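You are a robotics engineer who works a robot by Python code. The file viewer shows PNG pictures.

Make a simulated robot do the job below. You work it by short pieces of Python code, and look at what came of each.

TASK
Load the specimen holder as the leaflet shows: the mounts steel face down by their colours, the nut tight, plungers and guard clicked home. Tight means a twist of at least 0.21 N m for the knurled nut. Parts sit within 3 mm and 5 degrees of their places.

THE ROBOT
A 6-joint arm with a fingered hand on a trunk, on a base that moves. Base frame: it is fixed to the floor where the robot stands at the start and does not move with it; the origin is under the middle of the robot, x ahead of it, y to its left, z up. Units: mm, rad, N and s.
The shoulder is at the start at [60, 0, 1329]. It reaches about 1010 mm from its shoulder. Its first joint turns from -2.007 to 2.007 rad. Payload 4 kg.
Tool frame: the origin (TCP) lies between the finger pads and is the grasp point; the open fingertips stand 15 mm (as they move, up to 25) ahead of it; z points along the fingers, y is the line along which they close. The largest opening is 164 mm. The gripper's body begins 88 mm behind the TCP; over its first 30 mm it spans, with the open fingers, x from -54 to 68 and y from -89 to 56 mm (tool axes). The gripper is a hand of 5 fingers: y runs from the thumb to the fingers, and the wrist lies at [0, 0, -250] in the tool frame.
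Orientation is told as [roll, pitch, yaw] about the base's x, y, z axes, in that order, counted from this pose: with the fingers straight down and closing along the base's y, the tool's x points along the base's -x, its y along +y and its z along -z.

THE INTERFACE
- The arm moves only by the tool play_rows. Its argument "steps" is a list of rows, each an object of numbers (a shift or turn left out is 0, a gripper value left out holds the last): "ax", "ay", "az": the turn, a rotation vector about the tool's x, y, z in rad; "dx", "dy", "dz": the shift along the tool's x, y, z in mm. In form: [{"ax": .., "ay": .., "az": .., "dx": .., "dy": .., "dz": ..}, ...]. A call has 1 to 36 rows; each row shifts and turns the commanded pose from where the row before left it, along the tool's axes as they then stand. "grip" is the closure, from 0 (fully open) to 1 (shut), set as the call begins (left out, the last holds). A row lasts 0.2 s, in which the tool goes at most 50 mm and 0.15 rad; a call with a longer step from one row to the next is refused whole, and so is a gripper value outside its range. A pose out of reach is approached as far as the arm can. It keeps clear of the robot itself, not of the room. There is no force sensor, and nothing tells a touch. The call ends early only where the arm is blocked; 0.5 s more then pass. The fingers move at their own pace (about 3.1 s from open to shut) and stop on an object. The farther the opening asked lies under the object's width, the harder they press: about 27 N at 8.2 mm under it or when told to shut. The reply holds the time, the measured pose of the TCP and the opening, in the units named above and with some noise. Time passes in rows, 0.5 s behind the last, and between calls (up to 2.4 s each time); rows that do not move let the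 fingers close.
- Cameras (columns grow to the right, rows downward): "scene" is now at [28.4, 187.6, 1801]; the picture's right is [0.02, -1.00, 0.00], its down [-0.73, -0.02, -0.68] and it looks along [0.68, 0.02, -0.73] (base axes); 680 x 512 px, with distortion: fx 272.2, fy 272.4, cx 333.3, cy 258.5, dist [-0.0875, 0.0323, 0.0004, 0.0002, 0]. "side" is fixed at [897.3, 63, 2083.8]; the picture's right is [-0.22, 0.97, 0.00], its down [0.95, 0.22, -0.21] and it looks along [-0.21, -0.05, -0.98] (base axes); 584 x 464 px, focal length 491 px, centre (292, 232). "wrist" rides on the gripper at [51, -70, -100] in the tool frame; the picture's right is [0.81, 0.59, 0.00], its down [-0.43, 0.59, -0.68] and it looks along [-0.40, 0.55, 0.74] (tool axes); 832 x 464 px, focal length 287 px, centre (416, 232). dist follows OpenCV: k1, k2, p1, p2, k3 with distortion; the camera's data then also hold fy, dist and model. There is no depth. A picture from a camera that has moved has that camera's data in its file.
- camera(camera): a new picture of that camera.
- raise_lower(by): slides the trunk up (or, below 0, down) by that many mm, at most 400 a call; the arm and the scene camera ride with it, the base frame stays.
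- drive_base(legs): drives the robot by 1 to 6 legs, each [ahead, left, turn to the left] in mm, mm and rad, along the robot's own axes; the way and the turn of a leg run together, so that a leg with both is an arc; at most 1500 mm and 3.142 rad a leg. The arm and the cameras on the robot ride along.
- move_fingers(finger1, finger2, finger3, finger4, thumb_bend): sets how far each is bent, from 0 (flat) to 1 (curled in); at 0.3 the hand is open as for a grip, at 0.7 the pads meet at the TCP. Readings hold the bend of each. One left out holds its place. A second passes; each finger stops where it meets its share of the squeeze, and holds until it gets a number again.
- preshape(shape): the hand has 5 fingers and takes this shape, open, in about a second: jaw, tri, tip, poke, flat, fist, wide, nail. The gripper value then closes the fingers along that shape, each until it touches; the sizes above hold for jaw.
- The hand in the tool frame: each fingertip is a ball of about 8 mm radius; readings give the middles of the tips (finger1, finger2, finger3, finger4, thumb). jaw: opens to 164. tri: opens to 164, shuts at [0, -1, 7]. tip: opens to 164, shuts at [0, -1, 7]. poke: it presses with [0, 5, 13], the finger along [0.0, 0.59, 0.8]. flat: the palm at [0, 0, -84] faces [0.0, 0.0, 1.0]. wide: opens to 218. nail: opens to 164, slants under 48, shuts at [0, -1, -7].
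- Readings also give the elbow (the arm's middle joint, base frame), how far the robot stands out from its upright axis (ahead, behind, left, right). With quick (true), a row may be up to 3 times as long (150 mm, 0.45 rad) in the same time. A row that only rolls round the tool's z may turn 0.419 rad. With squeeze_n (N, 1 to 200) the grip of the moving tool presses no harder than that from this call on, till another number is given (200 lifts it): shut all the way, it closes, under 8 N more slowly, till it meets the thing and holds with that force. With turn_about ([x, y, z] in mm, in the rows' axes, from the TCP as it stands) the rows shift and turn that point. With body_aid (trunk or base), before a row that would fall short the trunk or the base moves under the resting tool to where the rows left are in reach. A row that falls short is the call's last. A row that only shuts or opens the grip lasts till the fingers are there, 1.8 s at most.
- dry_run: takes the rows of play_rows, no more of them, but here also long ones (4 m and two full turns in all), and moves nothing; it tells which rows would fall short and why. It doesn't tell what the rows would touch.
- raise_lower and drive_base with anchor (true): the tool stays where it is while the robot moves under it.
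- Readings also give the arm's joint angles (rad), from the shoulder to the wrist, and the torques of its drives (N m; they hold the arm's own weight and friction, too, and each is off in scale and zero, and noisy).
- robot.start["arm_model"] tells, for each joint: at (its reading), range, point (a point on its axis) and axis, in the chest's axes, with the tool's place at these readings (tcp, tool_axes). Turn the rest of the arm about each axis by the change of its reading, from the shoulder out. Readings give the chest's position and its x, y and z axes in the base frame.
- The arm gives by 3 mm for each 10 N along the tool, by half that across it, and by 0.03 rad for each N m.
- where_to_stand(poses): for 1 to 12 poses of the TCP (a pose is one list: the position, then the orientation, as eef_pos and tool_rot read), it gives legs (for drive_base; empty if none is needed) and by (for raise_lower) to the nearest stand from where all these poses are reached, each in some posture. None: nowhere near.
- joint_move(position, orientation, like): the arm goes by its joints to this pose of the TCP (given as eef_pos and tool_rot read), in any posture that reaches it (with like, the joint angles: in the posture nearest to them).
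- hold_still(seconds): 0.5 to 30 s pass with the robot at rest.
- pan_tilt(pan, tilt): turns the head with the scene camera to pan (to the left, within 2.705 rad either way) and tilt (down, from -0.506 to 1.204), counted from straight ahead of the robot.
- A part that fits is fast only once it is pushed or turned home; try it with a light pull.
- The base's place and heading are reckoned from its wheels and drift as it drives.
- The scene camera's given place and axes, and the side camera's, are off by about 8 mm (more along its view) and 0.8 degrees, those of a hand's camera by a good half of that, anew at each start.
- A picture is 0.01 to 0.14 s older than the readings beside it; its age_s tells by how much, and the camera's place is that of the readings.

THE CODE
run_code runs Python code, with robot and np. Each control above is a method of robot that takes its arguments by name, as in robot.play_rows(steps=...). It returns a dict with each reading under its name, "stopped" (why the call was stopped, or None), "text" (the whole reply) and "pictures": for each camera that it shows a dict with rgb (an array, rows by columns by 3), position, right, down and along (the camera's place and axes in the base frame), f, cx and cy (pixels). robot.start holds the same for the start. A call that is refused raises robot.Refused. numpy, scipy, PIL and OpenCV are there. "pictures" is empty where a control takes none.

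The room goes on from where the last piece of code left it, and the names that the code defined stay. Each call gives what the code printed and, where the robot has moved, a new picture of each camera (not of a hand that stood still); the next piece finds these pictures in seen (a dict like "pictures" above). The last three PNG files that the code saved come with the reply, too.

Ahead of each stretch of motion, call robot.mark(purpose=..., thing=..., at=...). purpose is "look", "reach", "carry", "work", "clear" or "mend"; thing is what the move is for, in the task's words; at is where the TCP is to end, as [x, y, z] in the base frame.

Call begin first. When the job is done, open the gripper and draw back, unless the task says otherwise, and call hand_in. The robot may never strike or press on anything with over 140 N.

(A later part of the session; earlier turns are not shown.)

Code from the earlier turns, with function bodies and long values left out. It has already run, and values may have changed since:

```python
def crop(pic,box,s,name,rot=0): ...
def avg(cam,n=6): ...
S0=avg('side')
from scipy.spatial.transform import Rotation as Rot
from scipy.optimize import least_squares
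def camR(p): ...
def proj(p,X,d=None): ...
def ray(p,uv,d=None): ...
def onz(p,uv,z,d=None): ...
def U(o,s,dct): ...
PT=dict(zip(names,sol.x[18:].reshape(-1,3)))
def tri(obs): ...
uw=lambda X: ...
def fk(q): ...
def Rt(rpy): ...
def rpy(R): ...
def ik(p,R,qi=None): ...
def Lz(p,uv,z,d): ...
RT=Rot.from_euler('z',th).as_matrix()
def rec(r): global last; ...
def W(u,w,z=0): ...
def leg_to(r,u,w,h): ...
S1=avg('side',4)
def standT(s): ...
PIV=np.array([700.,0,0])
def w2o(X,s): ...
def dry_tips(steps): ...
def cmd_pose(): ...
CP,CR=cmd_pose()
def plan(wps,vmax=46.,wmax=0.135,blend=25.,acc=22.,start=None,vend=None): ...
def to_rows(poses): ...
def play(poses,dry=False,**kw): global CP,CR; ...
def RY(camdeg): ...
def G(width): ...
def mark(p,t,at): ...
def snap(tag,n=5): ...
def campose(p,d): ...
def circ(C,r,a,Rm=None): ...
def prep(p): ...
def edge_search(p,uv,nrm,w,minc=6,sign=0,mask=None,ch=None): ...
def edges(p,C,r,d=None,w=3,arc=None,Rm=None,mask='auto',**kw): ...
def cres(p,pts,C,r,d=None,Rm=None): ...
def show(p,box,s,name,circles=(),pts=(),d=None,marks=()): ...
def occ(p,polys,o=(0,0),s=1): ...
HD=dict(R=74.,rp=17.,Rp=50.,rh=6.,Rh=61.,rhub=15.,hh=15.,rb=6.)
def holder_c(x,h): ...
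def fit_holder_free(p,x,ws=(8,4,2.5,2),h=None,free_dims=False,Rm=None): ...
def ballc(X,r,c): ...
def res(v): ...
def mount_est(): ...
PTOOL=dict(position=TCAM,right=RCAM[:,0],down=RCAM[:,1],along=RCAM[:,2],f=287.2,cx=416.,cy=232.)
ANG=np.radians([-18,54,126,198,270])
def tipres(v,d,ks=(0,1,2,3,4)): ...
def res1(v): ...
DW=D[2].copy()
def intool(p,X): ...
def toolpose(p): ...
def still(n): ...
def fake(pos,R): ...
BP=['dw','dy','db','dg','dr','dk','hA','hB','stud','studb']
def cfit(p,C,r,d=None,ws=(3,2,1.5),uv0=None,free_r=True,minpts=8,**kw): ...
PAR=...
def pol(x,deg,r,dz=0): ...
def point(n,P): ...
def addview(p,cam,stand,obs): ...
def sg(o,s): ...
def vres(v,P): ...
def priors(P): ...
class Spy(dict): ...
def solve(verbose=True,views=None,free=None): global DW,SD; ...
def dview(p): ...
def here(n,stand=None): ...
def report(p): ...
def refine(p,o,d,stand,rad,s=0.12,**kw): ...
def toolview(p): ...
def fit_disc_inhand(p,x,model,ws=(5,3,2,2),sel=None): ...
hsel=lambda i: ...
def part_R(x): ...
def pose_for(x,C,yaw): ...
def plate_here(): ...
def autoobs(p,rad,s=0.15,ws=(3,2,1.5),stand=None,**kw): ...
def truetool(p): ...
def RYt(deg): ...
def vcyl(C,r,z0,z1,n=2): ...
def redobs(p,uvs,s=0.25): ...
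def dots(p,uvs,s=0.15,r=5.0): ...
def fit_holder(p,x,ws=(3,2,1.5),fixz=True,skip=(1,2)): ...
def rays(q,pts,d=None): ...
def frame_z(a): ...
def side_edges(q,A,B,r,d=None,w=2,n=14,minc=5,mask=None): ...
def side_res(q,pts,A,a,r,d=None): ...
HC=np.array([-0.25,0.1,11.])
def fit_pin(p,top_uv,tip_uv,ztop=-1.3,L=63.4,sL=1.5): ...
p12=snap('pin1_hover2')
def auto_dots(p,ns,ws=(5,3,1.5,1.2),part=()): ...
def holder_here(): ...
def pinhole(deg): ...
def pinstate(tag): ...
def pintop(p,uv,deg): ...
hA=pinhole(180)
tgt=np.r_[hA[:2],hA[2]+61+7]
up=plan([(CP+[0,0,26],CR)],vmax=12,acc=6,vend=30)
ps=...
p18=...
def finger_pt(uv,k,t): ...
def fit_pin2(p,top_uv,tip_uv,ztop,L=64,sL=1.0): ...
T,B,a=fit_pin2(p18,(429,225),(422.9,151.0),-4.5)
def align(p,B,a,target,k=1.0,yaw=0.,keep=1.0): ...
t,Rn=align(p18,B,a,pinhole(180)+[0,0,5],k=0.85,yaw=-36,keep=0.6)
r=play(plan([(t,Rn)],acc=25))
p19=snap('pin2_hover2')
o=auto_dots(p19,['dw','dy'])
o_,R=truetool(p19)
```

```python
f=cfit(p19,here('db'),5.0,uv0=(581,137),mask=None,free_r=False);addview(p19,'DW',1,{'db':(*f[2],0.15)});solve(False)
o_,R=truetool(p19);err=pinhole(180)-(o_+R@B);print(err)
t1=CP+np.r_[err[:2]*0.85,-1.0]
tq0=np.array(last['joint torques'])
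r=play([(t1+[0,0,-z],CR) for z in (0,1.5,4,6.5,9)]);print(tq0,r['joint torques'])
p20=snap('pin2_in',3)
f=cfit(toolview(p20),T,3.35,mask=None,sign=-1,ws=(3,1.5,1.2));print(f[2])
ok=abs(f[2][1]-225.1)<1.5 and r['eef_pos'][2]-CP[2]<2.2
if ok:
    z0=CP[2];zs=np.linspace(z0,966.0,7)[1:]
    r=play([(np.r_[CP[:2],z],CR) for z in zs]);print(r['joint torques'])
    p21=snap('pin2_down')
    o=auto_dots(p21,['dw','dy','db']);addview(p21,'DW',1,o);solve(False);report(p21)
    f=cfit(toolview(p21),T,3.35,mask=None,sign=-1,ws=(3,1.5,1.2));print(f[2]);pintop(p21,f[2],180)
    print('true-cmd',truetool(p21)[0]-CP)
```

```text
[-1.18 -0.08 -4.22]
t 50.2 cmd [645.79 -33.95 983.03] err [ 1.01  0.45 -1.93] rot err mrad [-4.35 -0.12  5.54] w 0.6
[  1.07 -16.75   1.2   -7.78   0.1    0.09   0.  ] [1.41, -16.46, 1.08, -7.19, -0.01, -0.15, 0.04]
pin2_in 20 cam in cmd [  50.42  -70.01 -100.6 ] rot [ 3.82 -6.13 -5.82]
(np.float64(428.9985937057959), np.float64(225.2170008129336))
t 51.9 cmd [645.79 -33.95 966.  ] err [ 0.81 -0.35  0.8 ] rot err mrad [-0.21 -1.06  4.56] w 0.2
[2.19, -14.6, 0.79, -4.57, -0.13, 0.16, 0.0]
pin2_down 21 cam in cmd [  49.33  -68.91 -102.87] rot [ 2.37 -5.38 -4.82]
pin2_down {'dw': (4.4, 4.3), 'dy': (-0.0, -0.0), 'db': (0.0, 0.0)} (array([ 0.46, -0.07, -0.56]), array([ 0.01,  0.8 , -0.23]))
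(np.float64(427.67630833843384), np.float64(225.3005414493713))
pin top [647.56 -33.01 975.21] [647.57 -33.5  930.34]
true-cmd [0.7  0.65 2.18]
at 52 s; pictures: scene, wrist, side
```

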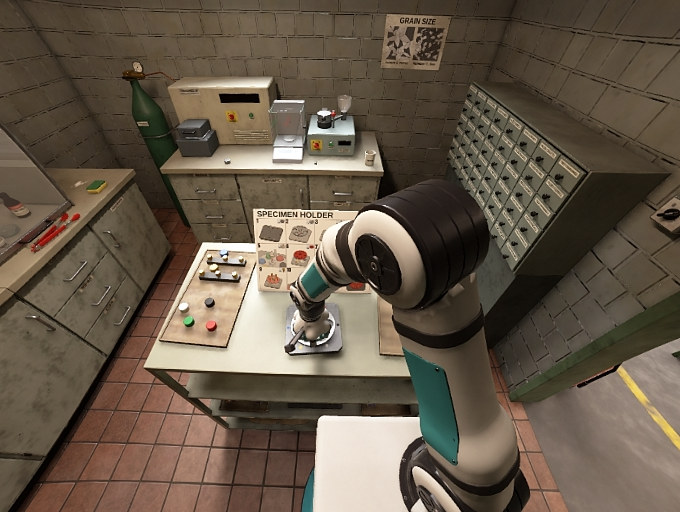

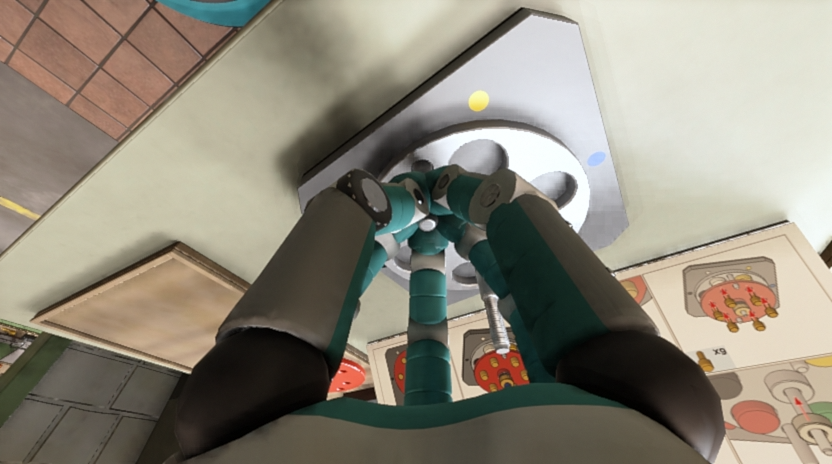

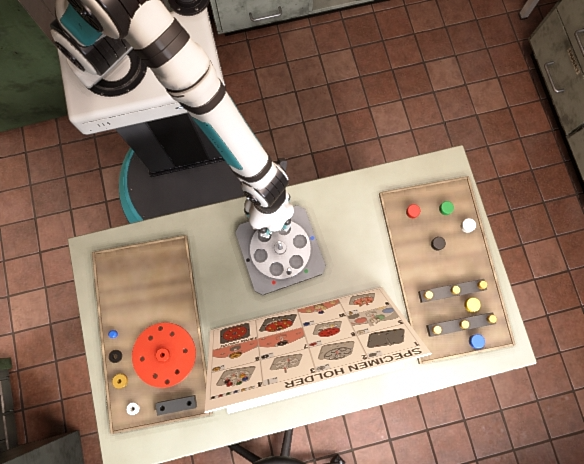

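```python
p21['view']['obs'].pop('dw')
mark('clear','guide pin',np.r_[CP[:2],1050])
r=play([(CP+[0,0,1.5],CR),(CP+[0,0,2],CR),(CP+[0,0,2],CR)],grip=G(24))
r=play(plan([(np.r_[CP[:2],1010],CR),(np.r_[CP[:2],1055],RY(160))],acc=18))
p22=snap('pins_done')
o=auto_dots(p22,['dw','dy','db']);addview(p22,'DW',1,o);solve();report(p22)
show(p22,(300,0,620,300),4,'a.png',marks=[here(n) for n in BP],d=dview(p22))
print(uw(np.r_[last['robot x, y, heading'][:2],0]),PAR['s1'],uw(here('mb')),uw(PT['mb']))
```

```text
t 53.0 cmd [645.79 -33.95 968.  ] err [ 0.71  0.45 -1.3 ] rot err mrad [-2.65  0.95  5.54] w 23.5
t 54.4 cmd [ 645.79  -33.95 1055.  ] err [ 1.11 -1.15 -2.4 ] rot err mrad [ 2.93  2.72 -0.54] w 25.6
pins_done 22 cam in cmd [  48.89  -69.51 -100.4 ] rot [-0.76 -0.33  0.81]
rms 0.5807245984375127 it 7 DW [-3.51  2.85  1.32] [-6.2  -2.91  2.37] sd [0.42 2.55 2.68] cam [  45.23  -69.71 -102.02]
dims [81.95 60.88 49.91 91.32 14.12 11.9 ]
pins_done {'dw': (-0.0, -0.0), 'dy': (-0.0, 0.1), 'db': (0.0, -0.1)} (array([-0.19, -0.06,  0.73]), array([ 0.05,  0.51, -1.59]))
[ 137.47 -567.79    0.  ] [1.24 0.81 0.01] [946.75  69.37 929.83] [946.72  72.58 926.91]
at 54 s; pictures: scene, wrist, side, a.png
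```

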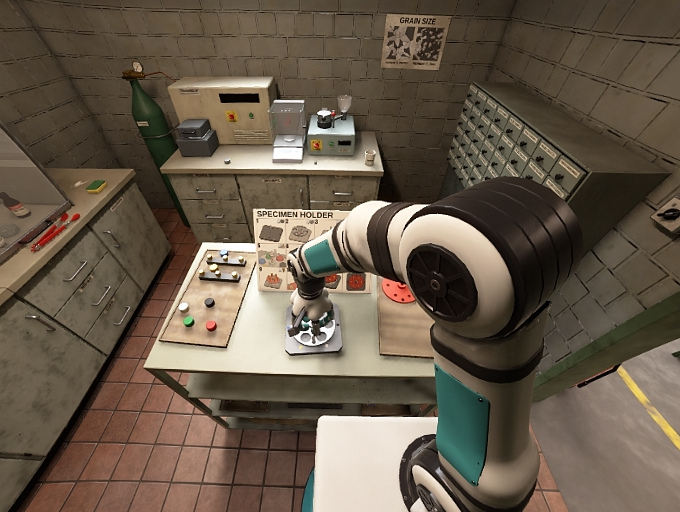

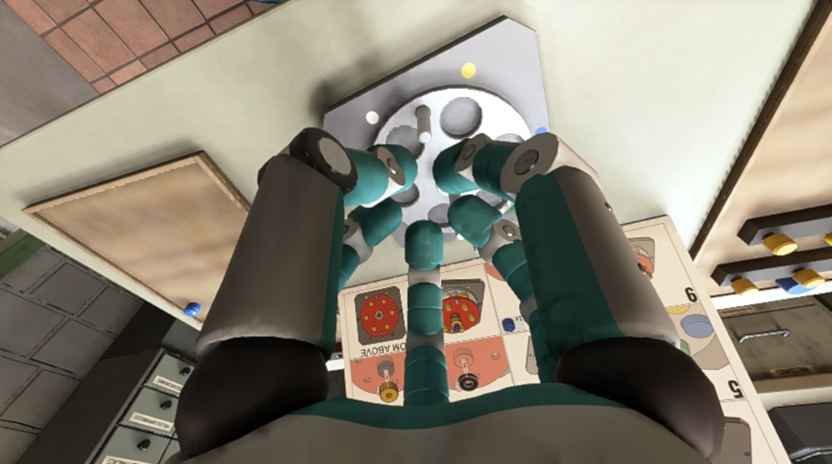

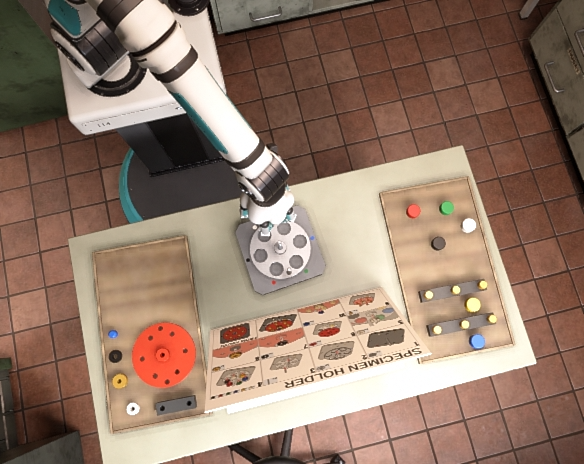

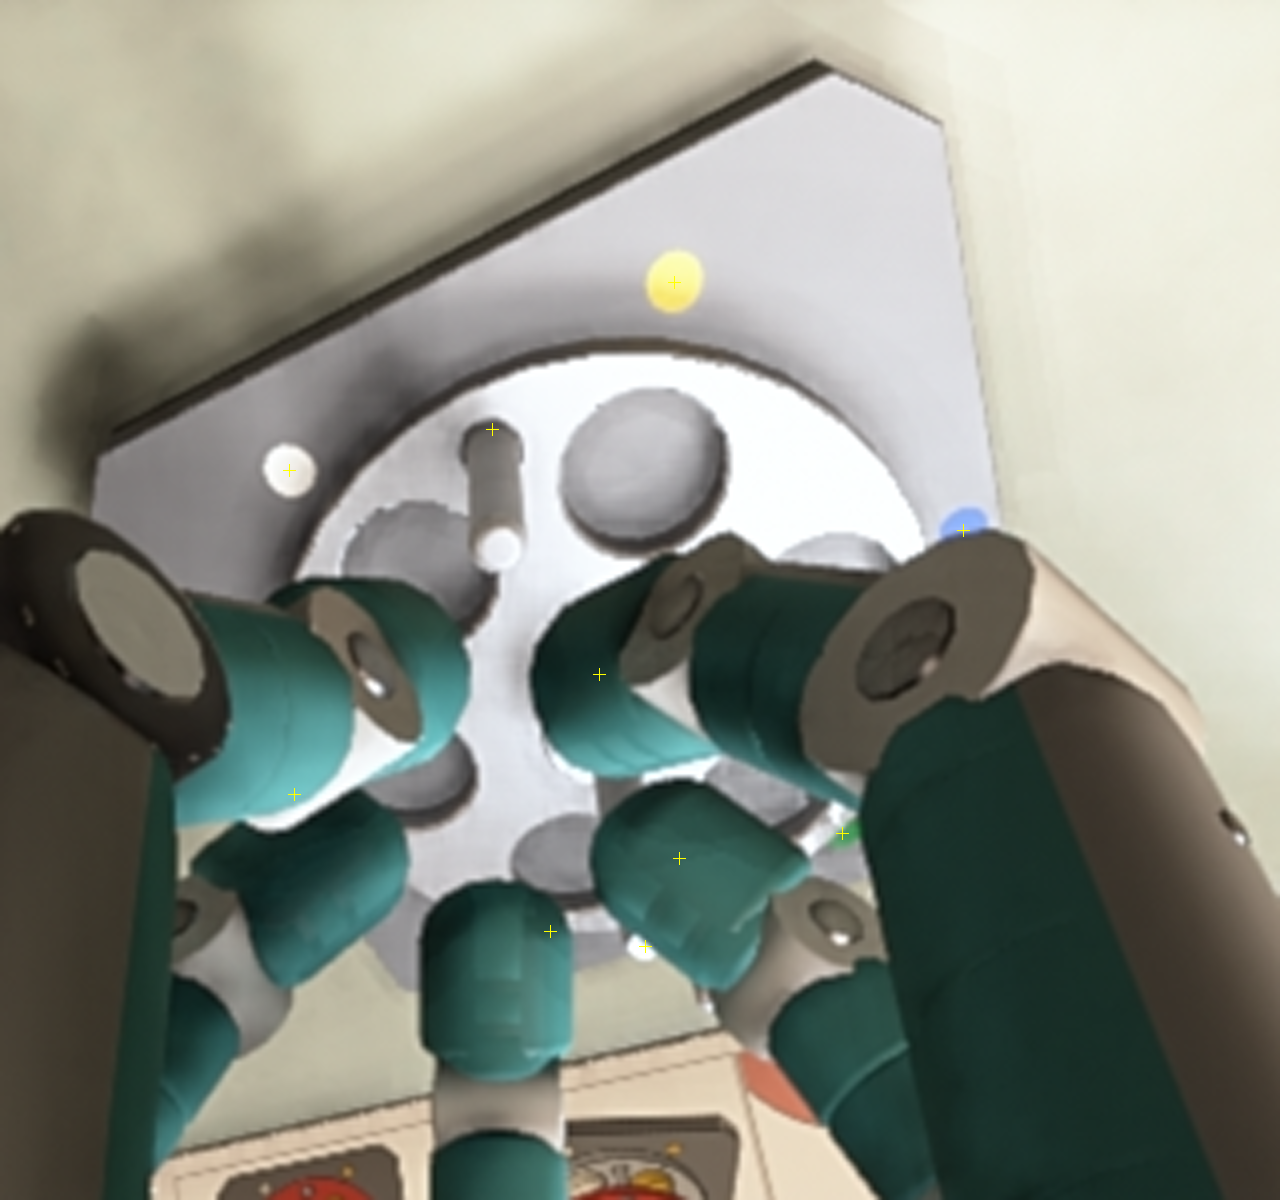

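```python
a_=w2o(onz(S0,(463,146),903.5,PAR['DS']),PAR['s1'])[0];b_=w2o(onz(S0,(68,240),903.5,PAR['DS']),PAR['s1'])[0];print(uw(a_),uw(b_))
mark('reach','white mount',here('mw'))
lg=leg_to(last,140,30,0.456);print(lg)
r=rec(robot.drive_base(legs=[lg]));print(r['text'])
STAND=2;PAR['s2']=PAR['s1'].copy()
r=rec(robot.preshape(shape='tri'));print(r['text'])
CP,CR=cmd_pose();print(uw(CP),uw(np.r_[r['robot x, y, heading'][:2],0]))
p23=snap('left_arrive')
show(p23,(0,0,832,464),2,'a.png',marks=[here(n) for n in BP+['mr','mg','mw','mk','my','mb','p1','p2','p3','p4','p5','p6']])
```

```text
[477.15 201.23 903.5 ] [ 468.74 -815.25  903.5 ]
[-5.155061786994697, 597.774529068149, 0.0]
time_s: 58.2
eef_pos: [379.9, 495.7, 1054.1]
tool_rot: [0.001, 0.003, -0.818]
grip_width: 25.6
shape: jaw
bend: [0.65, 0.64, 0.64, 0.64, 0.64]
fingertips: [[18.4, -6.3, 6.0], [11.2, 16.2, 6.2], [-12.1, 15.8, 6.5], [-18.9, -5.9, 6.4], [-0.3, -20.2, 5.5]]
joint angles: [-0.599, 0.298, 0.0, 2.126, 0.005, 0.714, 0.304]
joint torques: [0.65, -14.9, 0.65, -7.86, -0.08, 0.16, 0.14]
elbow: [237.1, 238.2, 1583.3]
trunk travel left (down, up): [-787.0, 203.0]
robot x, y, heading: [110.5, 84.8, 0.458]
stands out: [485.0, 347.0, 308.0, 308.0]
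chest position: [112.9, 87.4, 1258.0]
chest axes: [[0.8952, 0.4457, -0.001], [-0.4457, 0.8952, -0.0012], [0.0004, 0.0015, 1.0]]
head pan, tilt: [0.023, 0.817]
time_s: 59.1
eef_pos: [379.5, 497.1, 1053.6]
tool_rot: [0.001, 0.001, -0.818]
grip_width: 162.7
shape: tri
bend: [0.13, 0.32, 0.31, 0.12, 0.31]
fingertips: [[105.2, -34.4, -5.0], [51.7, 69.8, 8.7], [-52.0, 71.4, 7.8], [-105.6, -33.9, -4.0], [-0.9, -89.9, 6.8]]
joint angles: [-0.6, 0.3, 0.0, 2.126, 0.005, 0.714, 0.305]
joint torques: [1.47, -15.6, 0.84, -8.41, 0.07, 0.12, 0.03]
elbow: [237.1, 238.2, 1583.3]
trunk travel left (down, up): [-787.0, 203.0]
robot x, y, heading: [110.5, 84.9, 0.458]
stands out: [515.0, 347.0, 354.0, 308.0]
chest position: [113.7, 88.8, 1258.0]
chest axes: [[0.8952, 0.4456, -0.0009], [-0.4456, 0.8952, -0.0017], [0.0001, 0.002, 1.0]]
head pan, tilt: [0.023, 0.817]
[ 562.75  272.23 1053.87] [136.94  25.81   0.  ]
left_arrive 23 cam in cmd [  49.37  -68.73 -100.28] rot [-0.32 -4.54 -0.66]
at 59 s; pictures: scene, wrist, side, a.png
```

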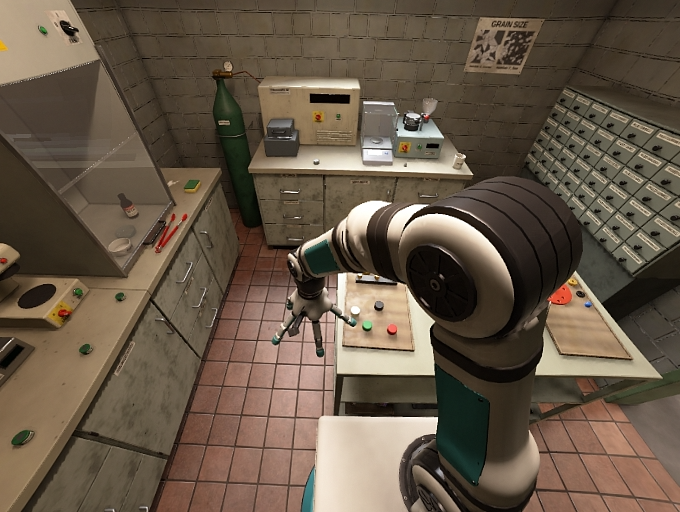

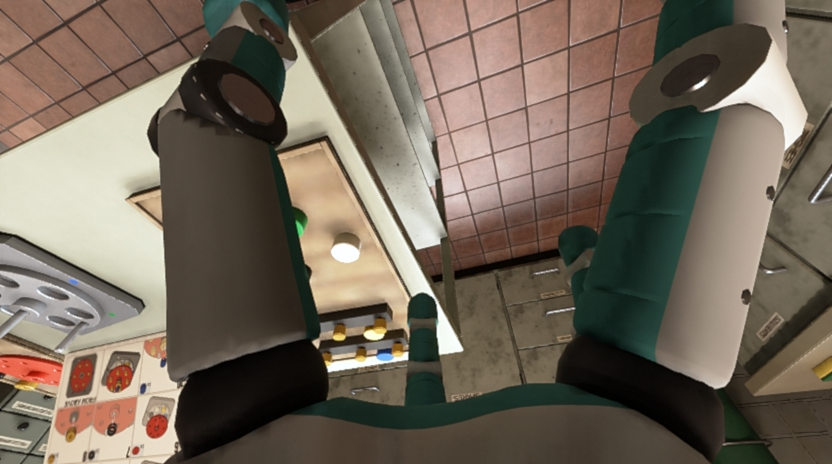

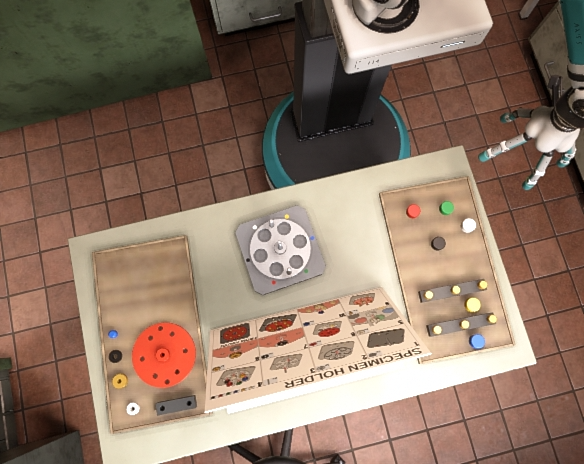

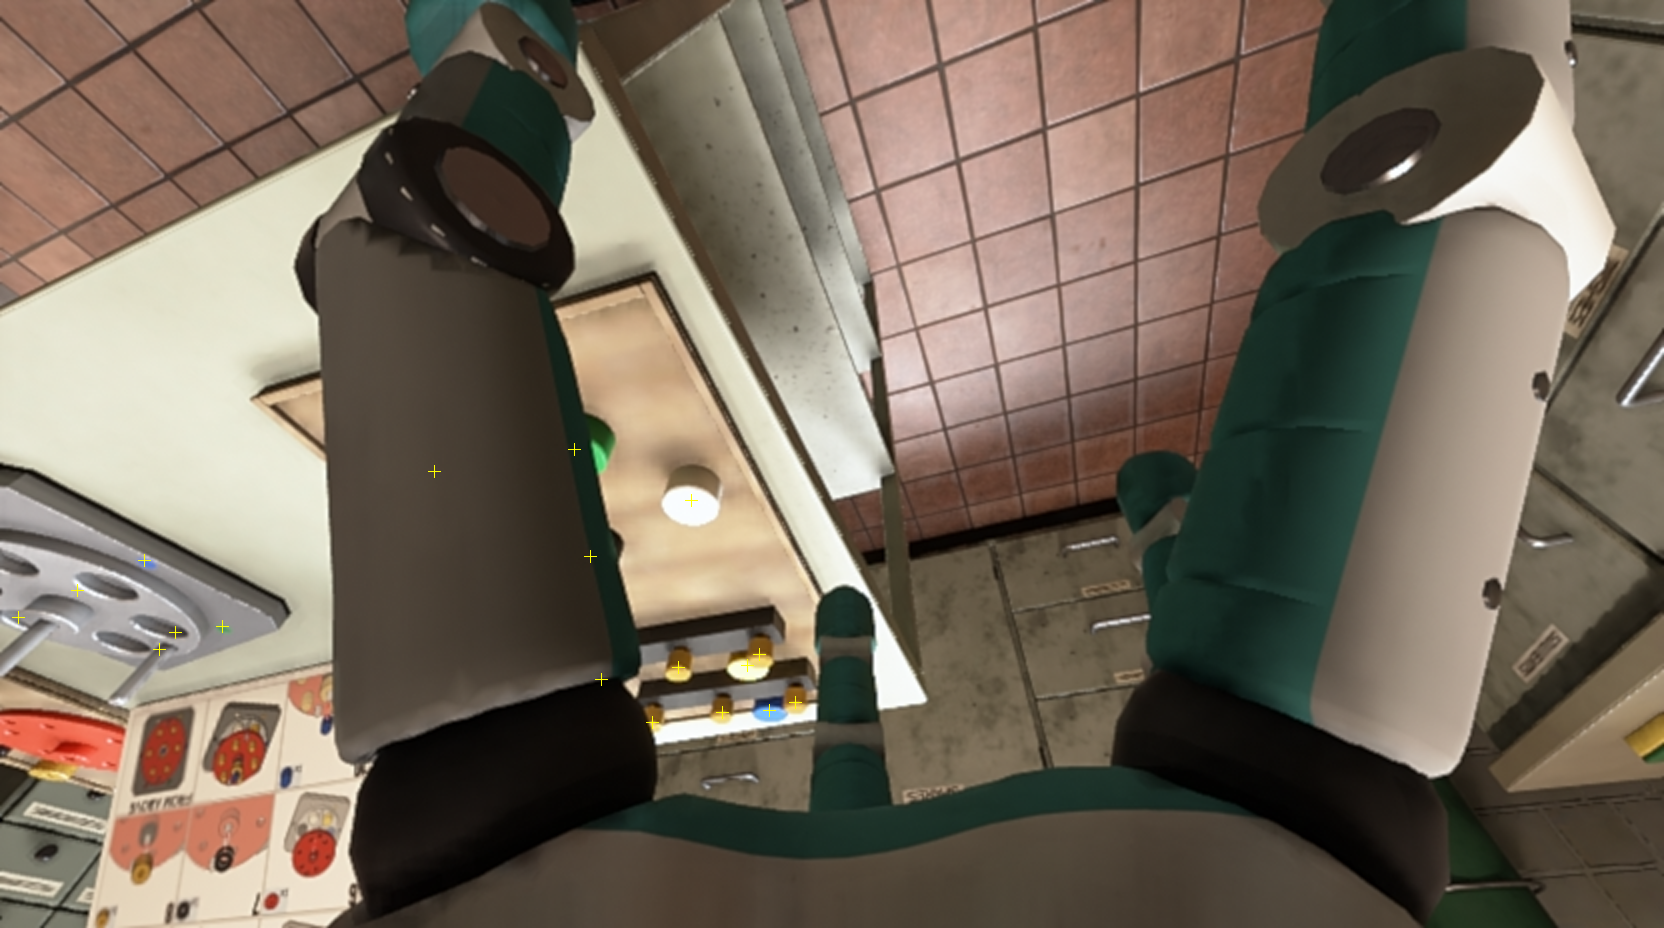

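```python
crop(p23,(290,200,420,380),7,'a.png')
crop(p12,(660,255,832,355),8,'b.png')
crop(p23,(0,220,160,400),7,'c.png')
```

```text
at 59 s; pictures: a.png, b.png, c.png
```

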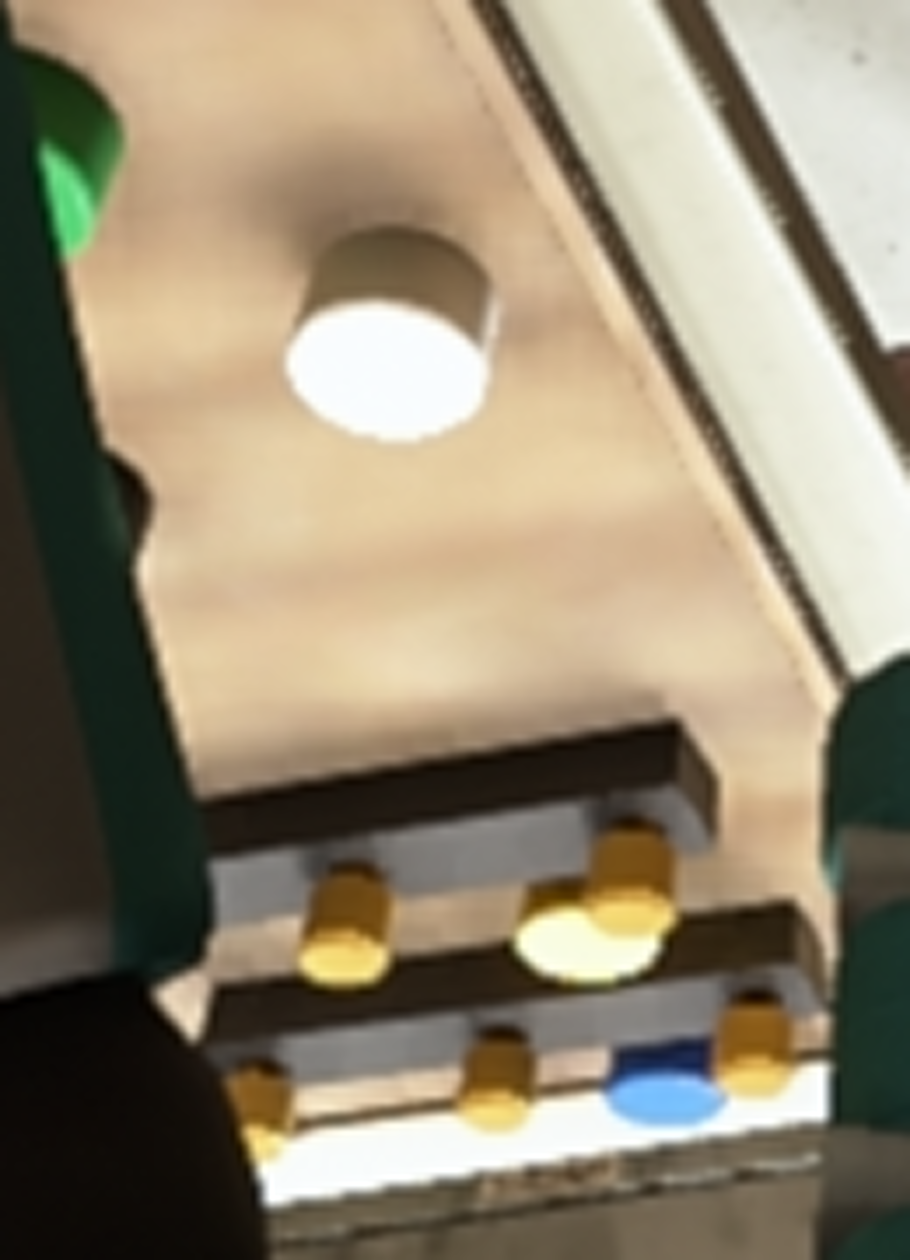

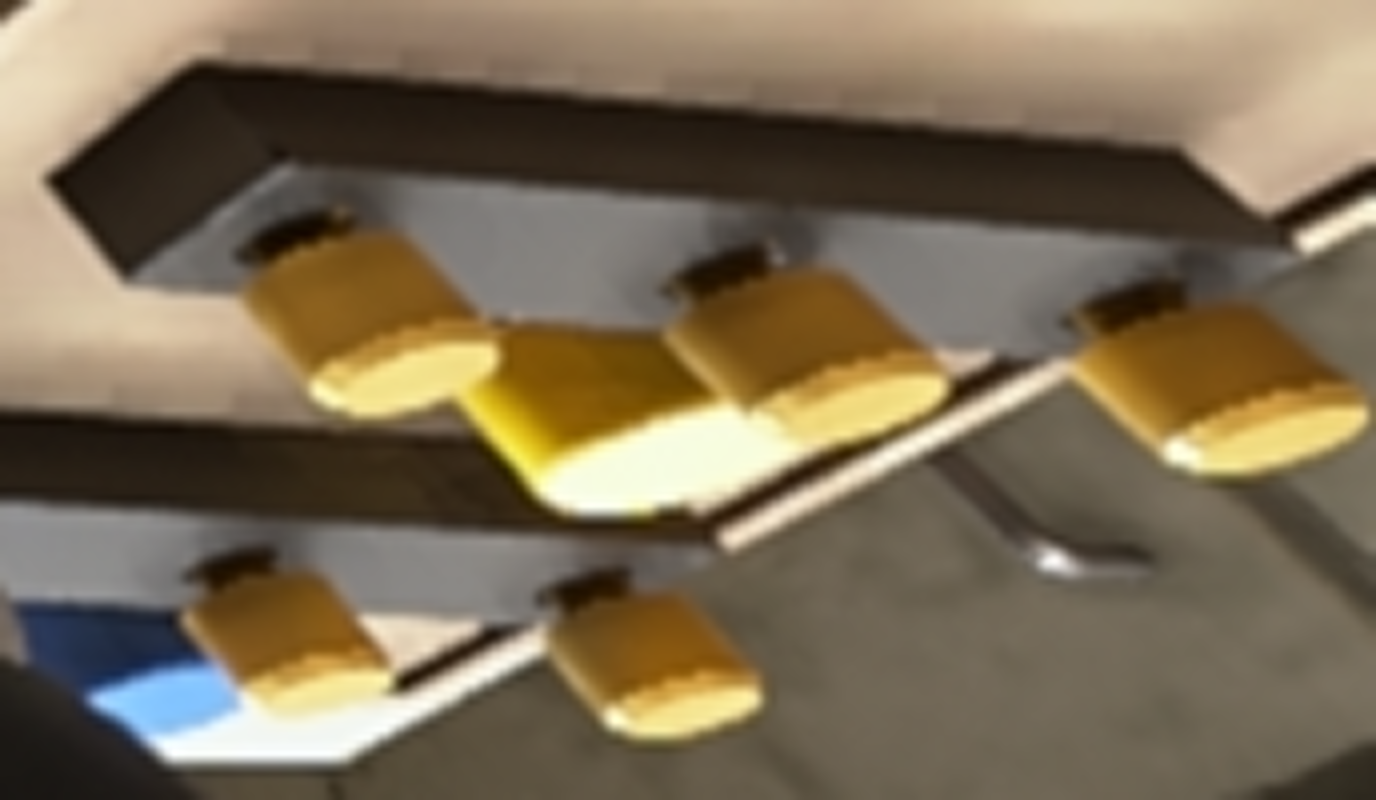

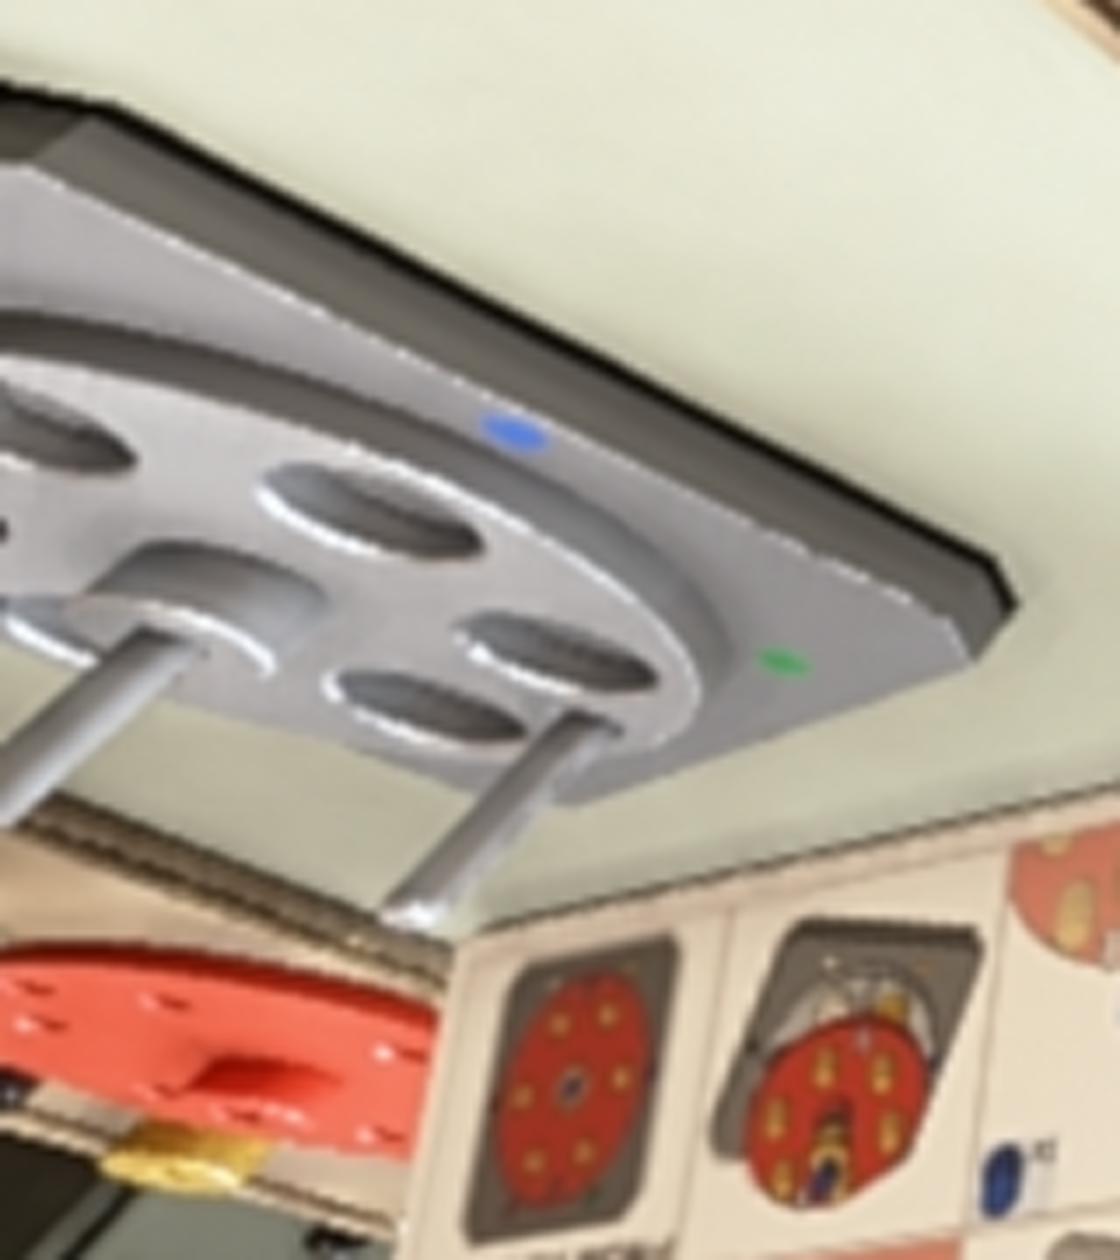

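```python
addview(p23,'DW',2,sg({**U((290,200),7,dict(mw=(388,370),my=(590,945),mb=(667,1098),p2=(344,963),p3=(630,918),p5=(495,1113),p6=(753,1078))),**U((0,220),7,dict(db=(515,433),dg=(782,662)))},0.4))
addview(p12,'DW',1,sg(U((660,255),8,dict(p1=(422,376),p2=(868,408),p3=(1281,437),p5=(327,692),p6=(691,712))),0.6))
solve();report(p23);report(p12);print(PAR['s1'],PAR['s2'])
for n in ['studb','mr','mg','mw','mk','my','mb','p1','p2','p3','p4','p5','p6']: print(n,uw(here(n)))
def o2w(X,s):
    R,t=standT(s);return (np.atleast_2d(X)-PIV)@R.T+PIV+t
def rayw(p,uv):
    c,v=ray(p,uv,dview(p));s=PAR['s%d'%p['stand']];c2=o2w(c,s)[0];return c2,o2w(c+v,s)[0]-c2
def trih(*obs):
    X,e=tri([rayw(p,uv) for p,uv in obs]);return uw(w2o(X,PAR['s%d'%STAND])[0]),np.round(e,1)
print('rack1 far-left bottom',trih((p23,(290+680/7,200+718/7)),(p12,(660+1180/8,255+150/8))))
print('rack1 near-left top',trih((p23,(290+668/7,200+782/7)),(p12,(660+1305/8,255+250/8))))
print('rack2 near-left top',trih((p23,(290+795/7,200+958/7)),(p12,(660+722/8,255+545/8))))
for z in (924,926,928):
    print(z,[uw(w2o(o2w(onz(p12,uv,z,dview(p12)),PAR['s1']),PAR['s2'])[0]) for uv in [(660+290/8,255+162/8),(660+128/8,255+280/8),(660+1305/8,255+250/8),(660+722/8,255+545/8),(660,255+603/8)]])
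f=cfit(p23,here('mw'),15,d=dview(p23),mask=None,sign=-1);print('mount top r',f[1],f[0])
g=cfit(p23,np.r_[f[0][:2],909.5],15,d=dview(p23),mask=None,arc=(0,70),free_r=False);print(g[0])
print('spread PIP',finger_pt((690,75),0,10))
crop(S1,(400,270,510,360),10,'a.png')
```

```text
rms 0.5989103637579267 it 9 DW [-3.49  2.8   1.39] [-6.31 -3.02  2.41] sd [0.42 2.54 2.67] cam [  45.24  -69.69 -101.92]
dims [81.95 60.89 49.92 91.32 14.12 11.9 ]
left_arrive {'mw': (0.2, 0.1), 'my': (-0.1, -0.2), 'mb': (-0.1, 0.2), 'p2': (-0.0, -0.7), 'p3': (-0.1, -0.4), 'p5': (0.0, 0.1), 'p6': (0.0, 0.2), 'db': (-0.2, -0.1), 'dg': (0.4, 0.2)} (array([-0.  , -0.36,  0.39]), array([0.45, 0.06, 0.05]))
pin1_hover2 {'dr': (0.1, -0.0), 'dg': (0.2, 0.2), 'db': (-0.0, 0.0), 'dk': (-0.0, -0.0), 'p1': (-0.1, -0.3), 'p2': (-0.3, -0.2), 'p3': (0.0, 0.0), 'p5': (0.2, -0.1), 'p6': (0.3, -0.1)} (array([ 0.35, -1.72, -0.7 ]), array([ 3.73, -0.91, -2.21]))
[1.56 1.79 0.01] [-1.07  1.33  0.01]
studb [ 625.92 -317.67  920.18]
mr [616.43  19.04 930.72]
mg [629.13 100.12 930.75]
mw [683.81 138.31 930.75]
mk [707.8   53.38 930.72]
my [868.65  85.71 930.78]
mb [949.5   68.71 930.72]
p1 [820.25 -12.82 949.2 ]
p2 [824.6   51.75 949.26]
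p3 [828.96 115.88 949.18]
p4 [900.23 -18.44 949.16]
p5 [904.3   46.07 949.12]
p6 [908.62 110.47 949.1 ]
rack1 far-left bottom (array([817.21, 129.46, 912.01]), array([0.4, 0.4]))
rack1 near-left top (array([816.41, 128.52, 928.37]), array([0.2, 0.2]))
rack2 near-left top (array([897.35, 124.67, 927.36]), array([0.1, 0.1]))
924 [array([811.68, -17.51, 924.  ]), array([837.81, -19.48, 924.  ]), array([822.31, 140.86, 924.  ]), array([903.38, 133.85, 924.  ]), array([927.08,  27.07, 924.  ])]
926 [array([809.24, -21.11, 926.  ]), array([835.07, -23.05, 926.  ]), array([819.75, 135.4 , 926.  ]), array([899.87, 128.48, 926.  ]), array([923.29,  22.95, 926.  ])]
928 [array([806.8 , -24.71, 928.  ]), array([832.32, -26.63, 928.  ]), array([817.19, 129.95, 928.  ]), array([896.36, 123.1 , 928.  ]), array([919.5 ,  18.82, 928.  ])]
mount top r 16.28098623533147 [547.99 432.17 930.75]
[550.06 431.19 909.5 ]
spread PIP (79.4, -52.2)
at 59 s; pictures: a.png
```

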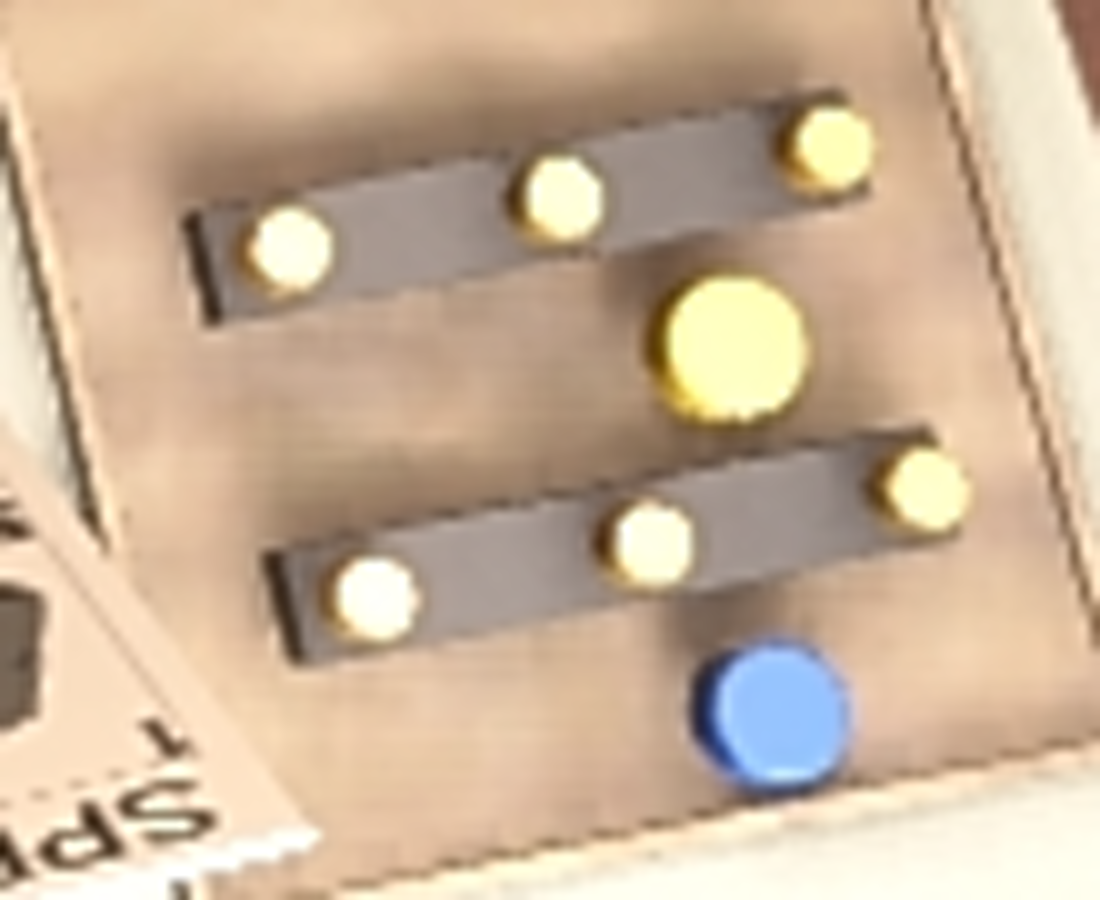

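```python
def finger_poly(w):
    "rho,z of base, PIP, DIP, tip for an opening w (None: spread)"
    if w is None: return np.array([[46,-92],[79.4,-52.2],[99,-22],[110.6,-1.]])
    f=lambda a,b,c:np.interp(w,[2,45,164],[a,b,c])
    return np.array([[46,-92],[f(41,60,74),f(-39,-39,-47)],[f(25,46.5,85),f(-9.5,-8.5,-13)],[w/2+8,11]])
def hand_pts(w,shape='tri'):
    P=[];Rr=[]
    for k in range(5):
        pl=finger_poly(None if(shape=='tri' and k in(0,3)) else w);e=np.array([np.cos(ANG[k]),np.sin(ANG[k])])
        for j,r in enumerate((10.5,9,9)):
            for t in np.linspace(0,1,9):
                q=pl[j]+(pl[j+1]-pl[j])*t;P.append([*(e*q[0]),q[1]]);Rr.append(r)
    for t in np.linspace(0,1,4): P.append(np.array([30,-42,-150])*(1-t)+t*np.array([56,-80,-112]));Rr.append(22)
    P.append([0,0,-135]);Rr.append(52)
    return np.array(P),np.array(Rr)
def sd_cyl(X,c,r,z1):
    a=np.hypot(X[:,0]-c[0],X[:,1]-c[1])-r;b=X[:,2]-z1
    return np.hypot(np.maximum(a,0),np.maximum(b,0))+np.minimum(np.maximum(a,b),0)
def sd_box(X,A,B,hw,z1):
    d=(B-A)[:2];L=np.linalg.norm(d);d/=L;q=X[:,:2]-(A+B)[:2]/2
    v=np.c_[np.abs(q@d)-L/2-hw,np.abs(q@[-d[1],d[0]])-hw,X[:,2]-z1]
    return np.linalg.norm(np.maximum(v,0),axis=1)+np.minimum(v.max(1),0)
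def sd_leaf(X):
    q=X@RT;n=np.array([-0.866,0,0.5]);f=(q-[768,0,903])@n
    v=np.c_[f,q[:,1]+98,-523-q[:,1],q[:,2]-1170,q[:,0]-960]
    return np.linalg.norm(np.maximum(v,0),axis=1)+np.minimum(v.max(1),0)
def clear(pos,R,w,obs,shape='tri'):
    P,Rr=hand_pts(w,shape);X=pos+P@R.T
    d={n:float((f(X)-Rr).min()) for n,f in obs.items()};n=min(d,key=d.get);return d[n],n
def tray_obs(skip):
    o={'leaf':sd_leaf}
    for n in ['mr','mg','mw','mk','my','mb']:
        if n not in skip: o[n]=lambda X,c=here(n):sd_cyl(X,c,16,c[2])
    for n in ['p1','p2','p3','p4','p5','p6']:
        if n not in skip: o[n]=lambda X,c=here(n):sd_cyl(X,c,9.7,c[2])
    o['rack1']=lambda X,a=here('p1'),b=here('p3'):sd_box(X,a,b,13,928);o['rack2']=lambda X,a=here('p4'),b=here('p6'):sd_box(X,a,b,13,928)
    return o
MA=dict(mr=-30,mg=30,mb=90,my=150,mw=210,mk=270)
def pocket(n): return pol(holder_here(),MA[n],HD['Rp'])
def plate_obs(placed):
    PL=plate_here();z=PL[2]
    o={'leaf':sd_leaf,'stud':lambda X:np.minimum(sd_cyl(X,PL,4,z+91.5),sd_cyl(X,PL,5,z+70)),'hub':lambda X:sd_cyl(X,PL,14.7,z+24.2)}
    for n in('hA','hB'): o[n]=lambda X,c=here(n):sd_cyl(X,c,5,z+54)
    for n in placed: o[n]=lambda X,c=pocket(n):sd_cyl(X,c,16,z+20)
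    return o
order=['mw','my','mb','mg','mr','mk'];cs=np.arange(60,300,8)
print('      ',' '.join('%4d'%c for c in cs))
for i,n in enumerate(order):
    ob=tray_obs(order[:i+1]);print(n,'pick',' '.join('%4.0f'%clear(here(n)+[0,0,6],RY(c),40,ob)[0] for c in cs))
    ob=plate_obs(order[:i]);print(n,'put ',' '.join('%4.0f'%clear(pocket(n)+[0,0,19.5],RY(c),38,ob)[0] for c in cs))
```

```text
60   68   76   84   92  100  108  116  124  132  140  148  156  164  172  180  188  196  204  212  220  228  236  244  252  260  268  276  284  292
mw pick   12   17   21   26   24   20   19   20    9    4    8   15   11    8    2    1    5    9   12   17   21   22   18   16   17   20    9    4    8   15
mw put    -4   -0   -5   -9  -13  -10   -6   -2   -2   -4  -11  -10   -4   -1    3    7    2   -2   -4  -11  -10   -9  -13  -10   -6   -2   -9   -4   -0   -5
my pick   -9   -8   -9  -10  -11  -11  -13  -11  -10  -12  -14  -11  -10  -11  -11  -16  -11  -10  -12  -14  -11   -5   -6  -11  -13   -9   -9  -11  -11   -9
my put   -13   -9   -7  -14   -7   -4   -3   -1    3    0   -3   -7  -14   -7   -3   -2   -6  -10  -13   -9   -5   -3   -4  -13   -3   -1    3    0   -3   -7
mb pick    1    1   -1   -1   -5   -6   -5   -6   -7  -13   -8   -8   -7  -10  -12   -9   -3    0    1    1   -1   -1   -5   -6   -5   -6   -7  -13   -8   -8
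mb put     1    2   -2   -5  -11  -10   -4   -1    3    5    5    4    0   -2   -4   -4   -4   -2    1    2   -2   -5  -11  -10   -4   -1    3    5    5    4
mg pick   23   19   18   18   19   22   26   30   31   21   12    6    6   10   18   28   32   24   12    2   -1    1    9   20   26   30   31   21   12    6
mg put   -13   -9   -4   -2  -11   -1   -3   -6  -11  -13   -9   -4   -0   -3   -8  -13   -6   -3    1    5    4   -2  -11   -1   -3   -6  -11  -13   -9   -4
mr pick   -2    2   14   27   40   40   36   33   32   31   33   35   39   44   40   36   33   32   31   33   35   39   42   28   15    3   -2   -2    2   14
mr put    -8   -5   -2    1    2   -2   -4  -11  -10   -4   -1   -4   -8  -12  -12   -8   -4   -4   -8   -5   -4   -8  -12  -12   -8  -11  -10   -4   -4   -2
mk pick    2    8   17   28   42   46   45   47   50   54   59   58   53   49   46   45   46   31   18    8    1    1    1   -3  -12   -0    1    2    8   17
mk put   -13   -6   -3    1    2   -1   -3   -4   -4   -3   -4   -4   -3   -1    3    0   -3   -8  -13   -6   -4   -3   -1   -1   -3   -4   -8  -13   -6   -3
at 59 s; pictures: none, as the robot has not moved
```

```python
def clear_all(pos,R,w,obs,shape='tri'):
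    P,Rr=hand_pts(w,shape);X=pos+P@R.T
    return {n:round(float((f(X)-Rr).min()),1) for n,f in obs.items()}
def best(pos,w,ob,lo=70,hi=290,shape='tri',k=4,soft=()):
    cs=np.arange(lo,hi,2.);v=[]
    for c in cs:
        d=clear_all(pos,RY(c),w,ob,shape);v.append(min(x+(3 if n in soft else 0) for n,x in d.items()))
    v=np.array(v);pk=[i for i in range(len(cs)) if v[i]>=v[max(0,i-5):i+6].max()];pk=sorted(pk,key=lambda i:-v[i])[:k]
    for i in pk:
        d=clear_all(pos,RY(cs[i]),w,ob,shape);print('   c',cs[i],sorted(d.items(),key=lambda t:t[1])[:4])
for i,n in enumerate(order):
    print(n,'put');best(pocket(n)+[0,0,19.5],36,plate_obs(order[:i]),soft=order+['hub'])
print('my pick');best(here('my')+[0,0,6.5],37,tray_obs(order[:2]),lo=30)
print('mb pick');best(here('mb')+[0,0,6.5],37,tray_obs(order[:3]))
```

```text
mw put
   c 180.0 [('hub', 6.9), ('hA', 14.0), ('stud', 15.2), ('hB', 43.4)]
   c 124.0 [('hub', -1.0), ('hA', 1.9), ('stud', 2.8), ('hB', 37.9)]
   c 280.0 [('hA', 1.4), ('hB', 3.5), ('stud', 4.3), ('hub', 21.7)]
   c 262.0 [('hA', -1.0), ('hB', 2.0), ('hub', 12.8), ('stud', 15.5)]
my put
   c 126.0 [('hub', 3.4), ('mw', 4.1), ('stud', 10.6), ('hA', 16.9)]
   c 270.0 [('hub', 3.4), ('mw', 4.1), ('stud', 10.6), ('hA', 16.9)]
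   c 174.0 [('hub', -1.7), ('hA', 0.5), ('stud', 1.7), ('mw', 20.7)]
   c 232.0 [('mw', -3.1), ('hA', 0.4), ('stud', 3.5), ('hB', 7.6)]
mb put
   c 130.0 [('hub', 6.1), ('mw', 6.4), ('hA', 12.4), ('my', 13.2)]
   c 274.0 [('hub', 6.1), ('mw', 6.4), ('hA', 12.4), ('my', 13.2)]
   c 144.0 [('mw', 6.0), ('my', 6.3), ('hB', 12.8), ('hub', 13.7)]
   c 288.0 [('mw', 6.0), ('my', 6.3), ('hB', 12.8), ('hub', 13.7)]
mg put
   c 214.0 [('hub', 6.3), ('my', 6.4), ('mb', 13.2), ('stud', 14.5)]
   c 100.0 [('mb', -0.4), ('hB', 1.5), ('mw', 1.8), ('hA', 3.9)]
   c 160.0 [('hub', -1.4), ('hB', 1.5), ('stud', 2.3), ('mb', 8.9)]
   c 244.0 [('mb', -0.4), ('hB', 1.5), ('mw', 1.8), ('hA', 3.9)]
mr put
   c 90.0 [('hub', 3.3), ('mg', 4.1), ('stud', 10.4), ('mw', 10.5)]
   c 138.0 [('hub', -1.3), ('hB', 1.0), ('stud', 2.2), ('mg', 20.7)]
   c 288.0 [('mg', -2.2), ('hub', 1.3), ('stud', 7.1), ('hB', 9.3)]
   c 196.0 [('mg', -3.1), ('hB', 0.3), ('my', 1.7), ('stud', 3.5)]
mk put
   c 90.0 [('mw', 3.5), ('hub', 4.3), ('hB', 7.9), ('mg', 9.3)]
   c 172.0 [('mr', 3.2), ('hub', 4.6), ('hA', 7.3), ('my', 8.7)]
   c 240.0 [('mw', 1.1), ('mr', 1.6), ('hub', 6.8), ('stud', 15.1)]
   c 132.0 [('mr', -2.5), ('mw', -2.2), ('mb', 1.7), ('stud', 2.8)]
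my pick
   c 232.0 [('p3', -2.4), ('p6', -2.4), ('rack2', -0.3), ('rack1', 1.3)]
   c 46.0 [('p2', -5.1), ('p5', -3.8), ('rack1', 0.6), ('rack2', 0.7)]
   c 48.0 [('p5', -5.1), ('p2', -4.2), ('rack2', -0.1), ('rack1', 1.3)]
   c 30.0 [('p2', -5.5), ('rack1', -4.4), ('rack2', 6.1), ('mb', 6.6)]
mb pick
   c 198.0 [('p3', 1.5), ('rack1', 1.7), ('p5', 4.6), ('rack2', 5.3)]
   c 200.0 [('rack1', 1.5), ('p3', 3.3), ('p5', 6.2), ('rack2', 6.2)]
   c 70.0 [('rack1', 1.2), ('p2', 6.5), ('p6', 10.0), ('rack2', 11.3)]
   c 72.0 [('rack1', 1.2), ('p2', 3.4), ('p6', 8.5), ('rack2', 10.3)]
at 59 s; pictures: none, as the robot has not moved
```

```python
m=here('mw');tgt=m+[0,0,28]
mark('reach','white mount',m+[0,0,6])
ps=plan([(tgt+[0,0,40],RY(154),35),(tgt,RY(154))],vmax=26,acc=10)
print(len(ps))
r=play(ps,grip=G(46),squeeze_n=14)
p24=snap('mw_above');print(r['fingertips'],r['bend'])
show(p24,(200,0,700,400),3,'a.png',marks=[here(n) for n in ['mr','mg','mw','mk','my','mb','p1','p2','p3','p4','p5','p6']])
```

```text
11
t 61.9 cmd [547.51 432.38 958.75] err [ 1.19 -1.38 -1.45] rot err mrad [-3.01  3.99  3.18] w 45.9
mw_above 24 cam in cmd [  49.06  -69.72 -100.15] rot [-0.46 -2.32 -2.42]
[[112.1, -36.3, -10.9], [16.3, 22.6, 6.6], [-16.1, 23.2, 6.1], [-112.9, -37.4, -10.8], [-0.4, -31.6, 6.0]] [0.0, 0.6, 0.6, 0.0, 0.58]
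at 62 s; pictures: scene, wrist, side, a.png
```

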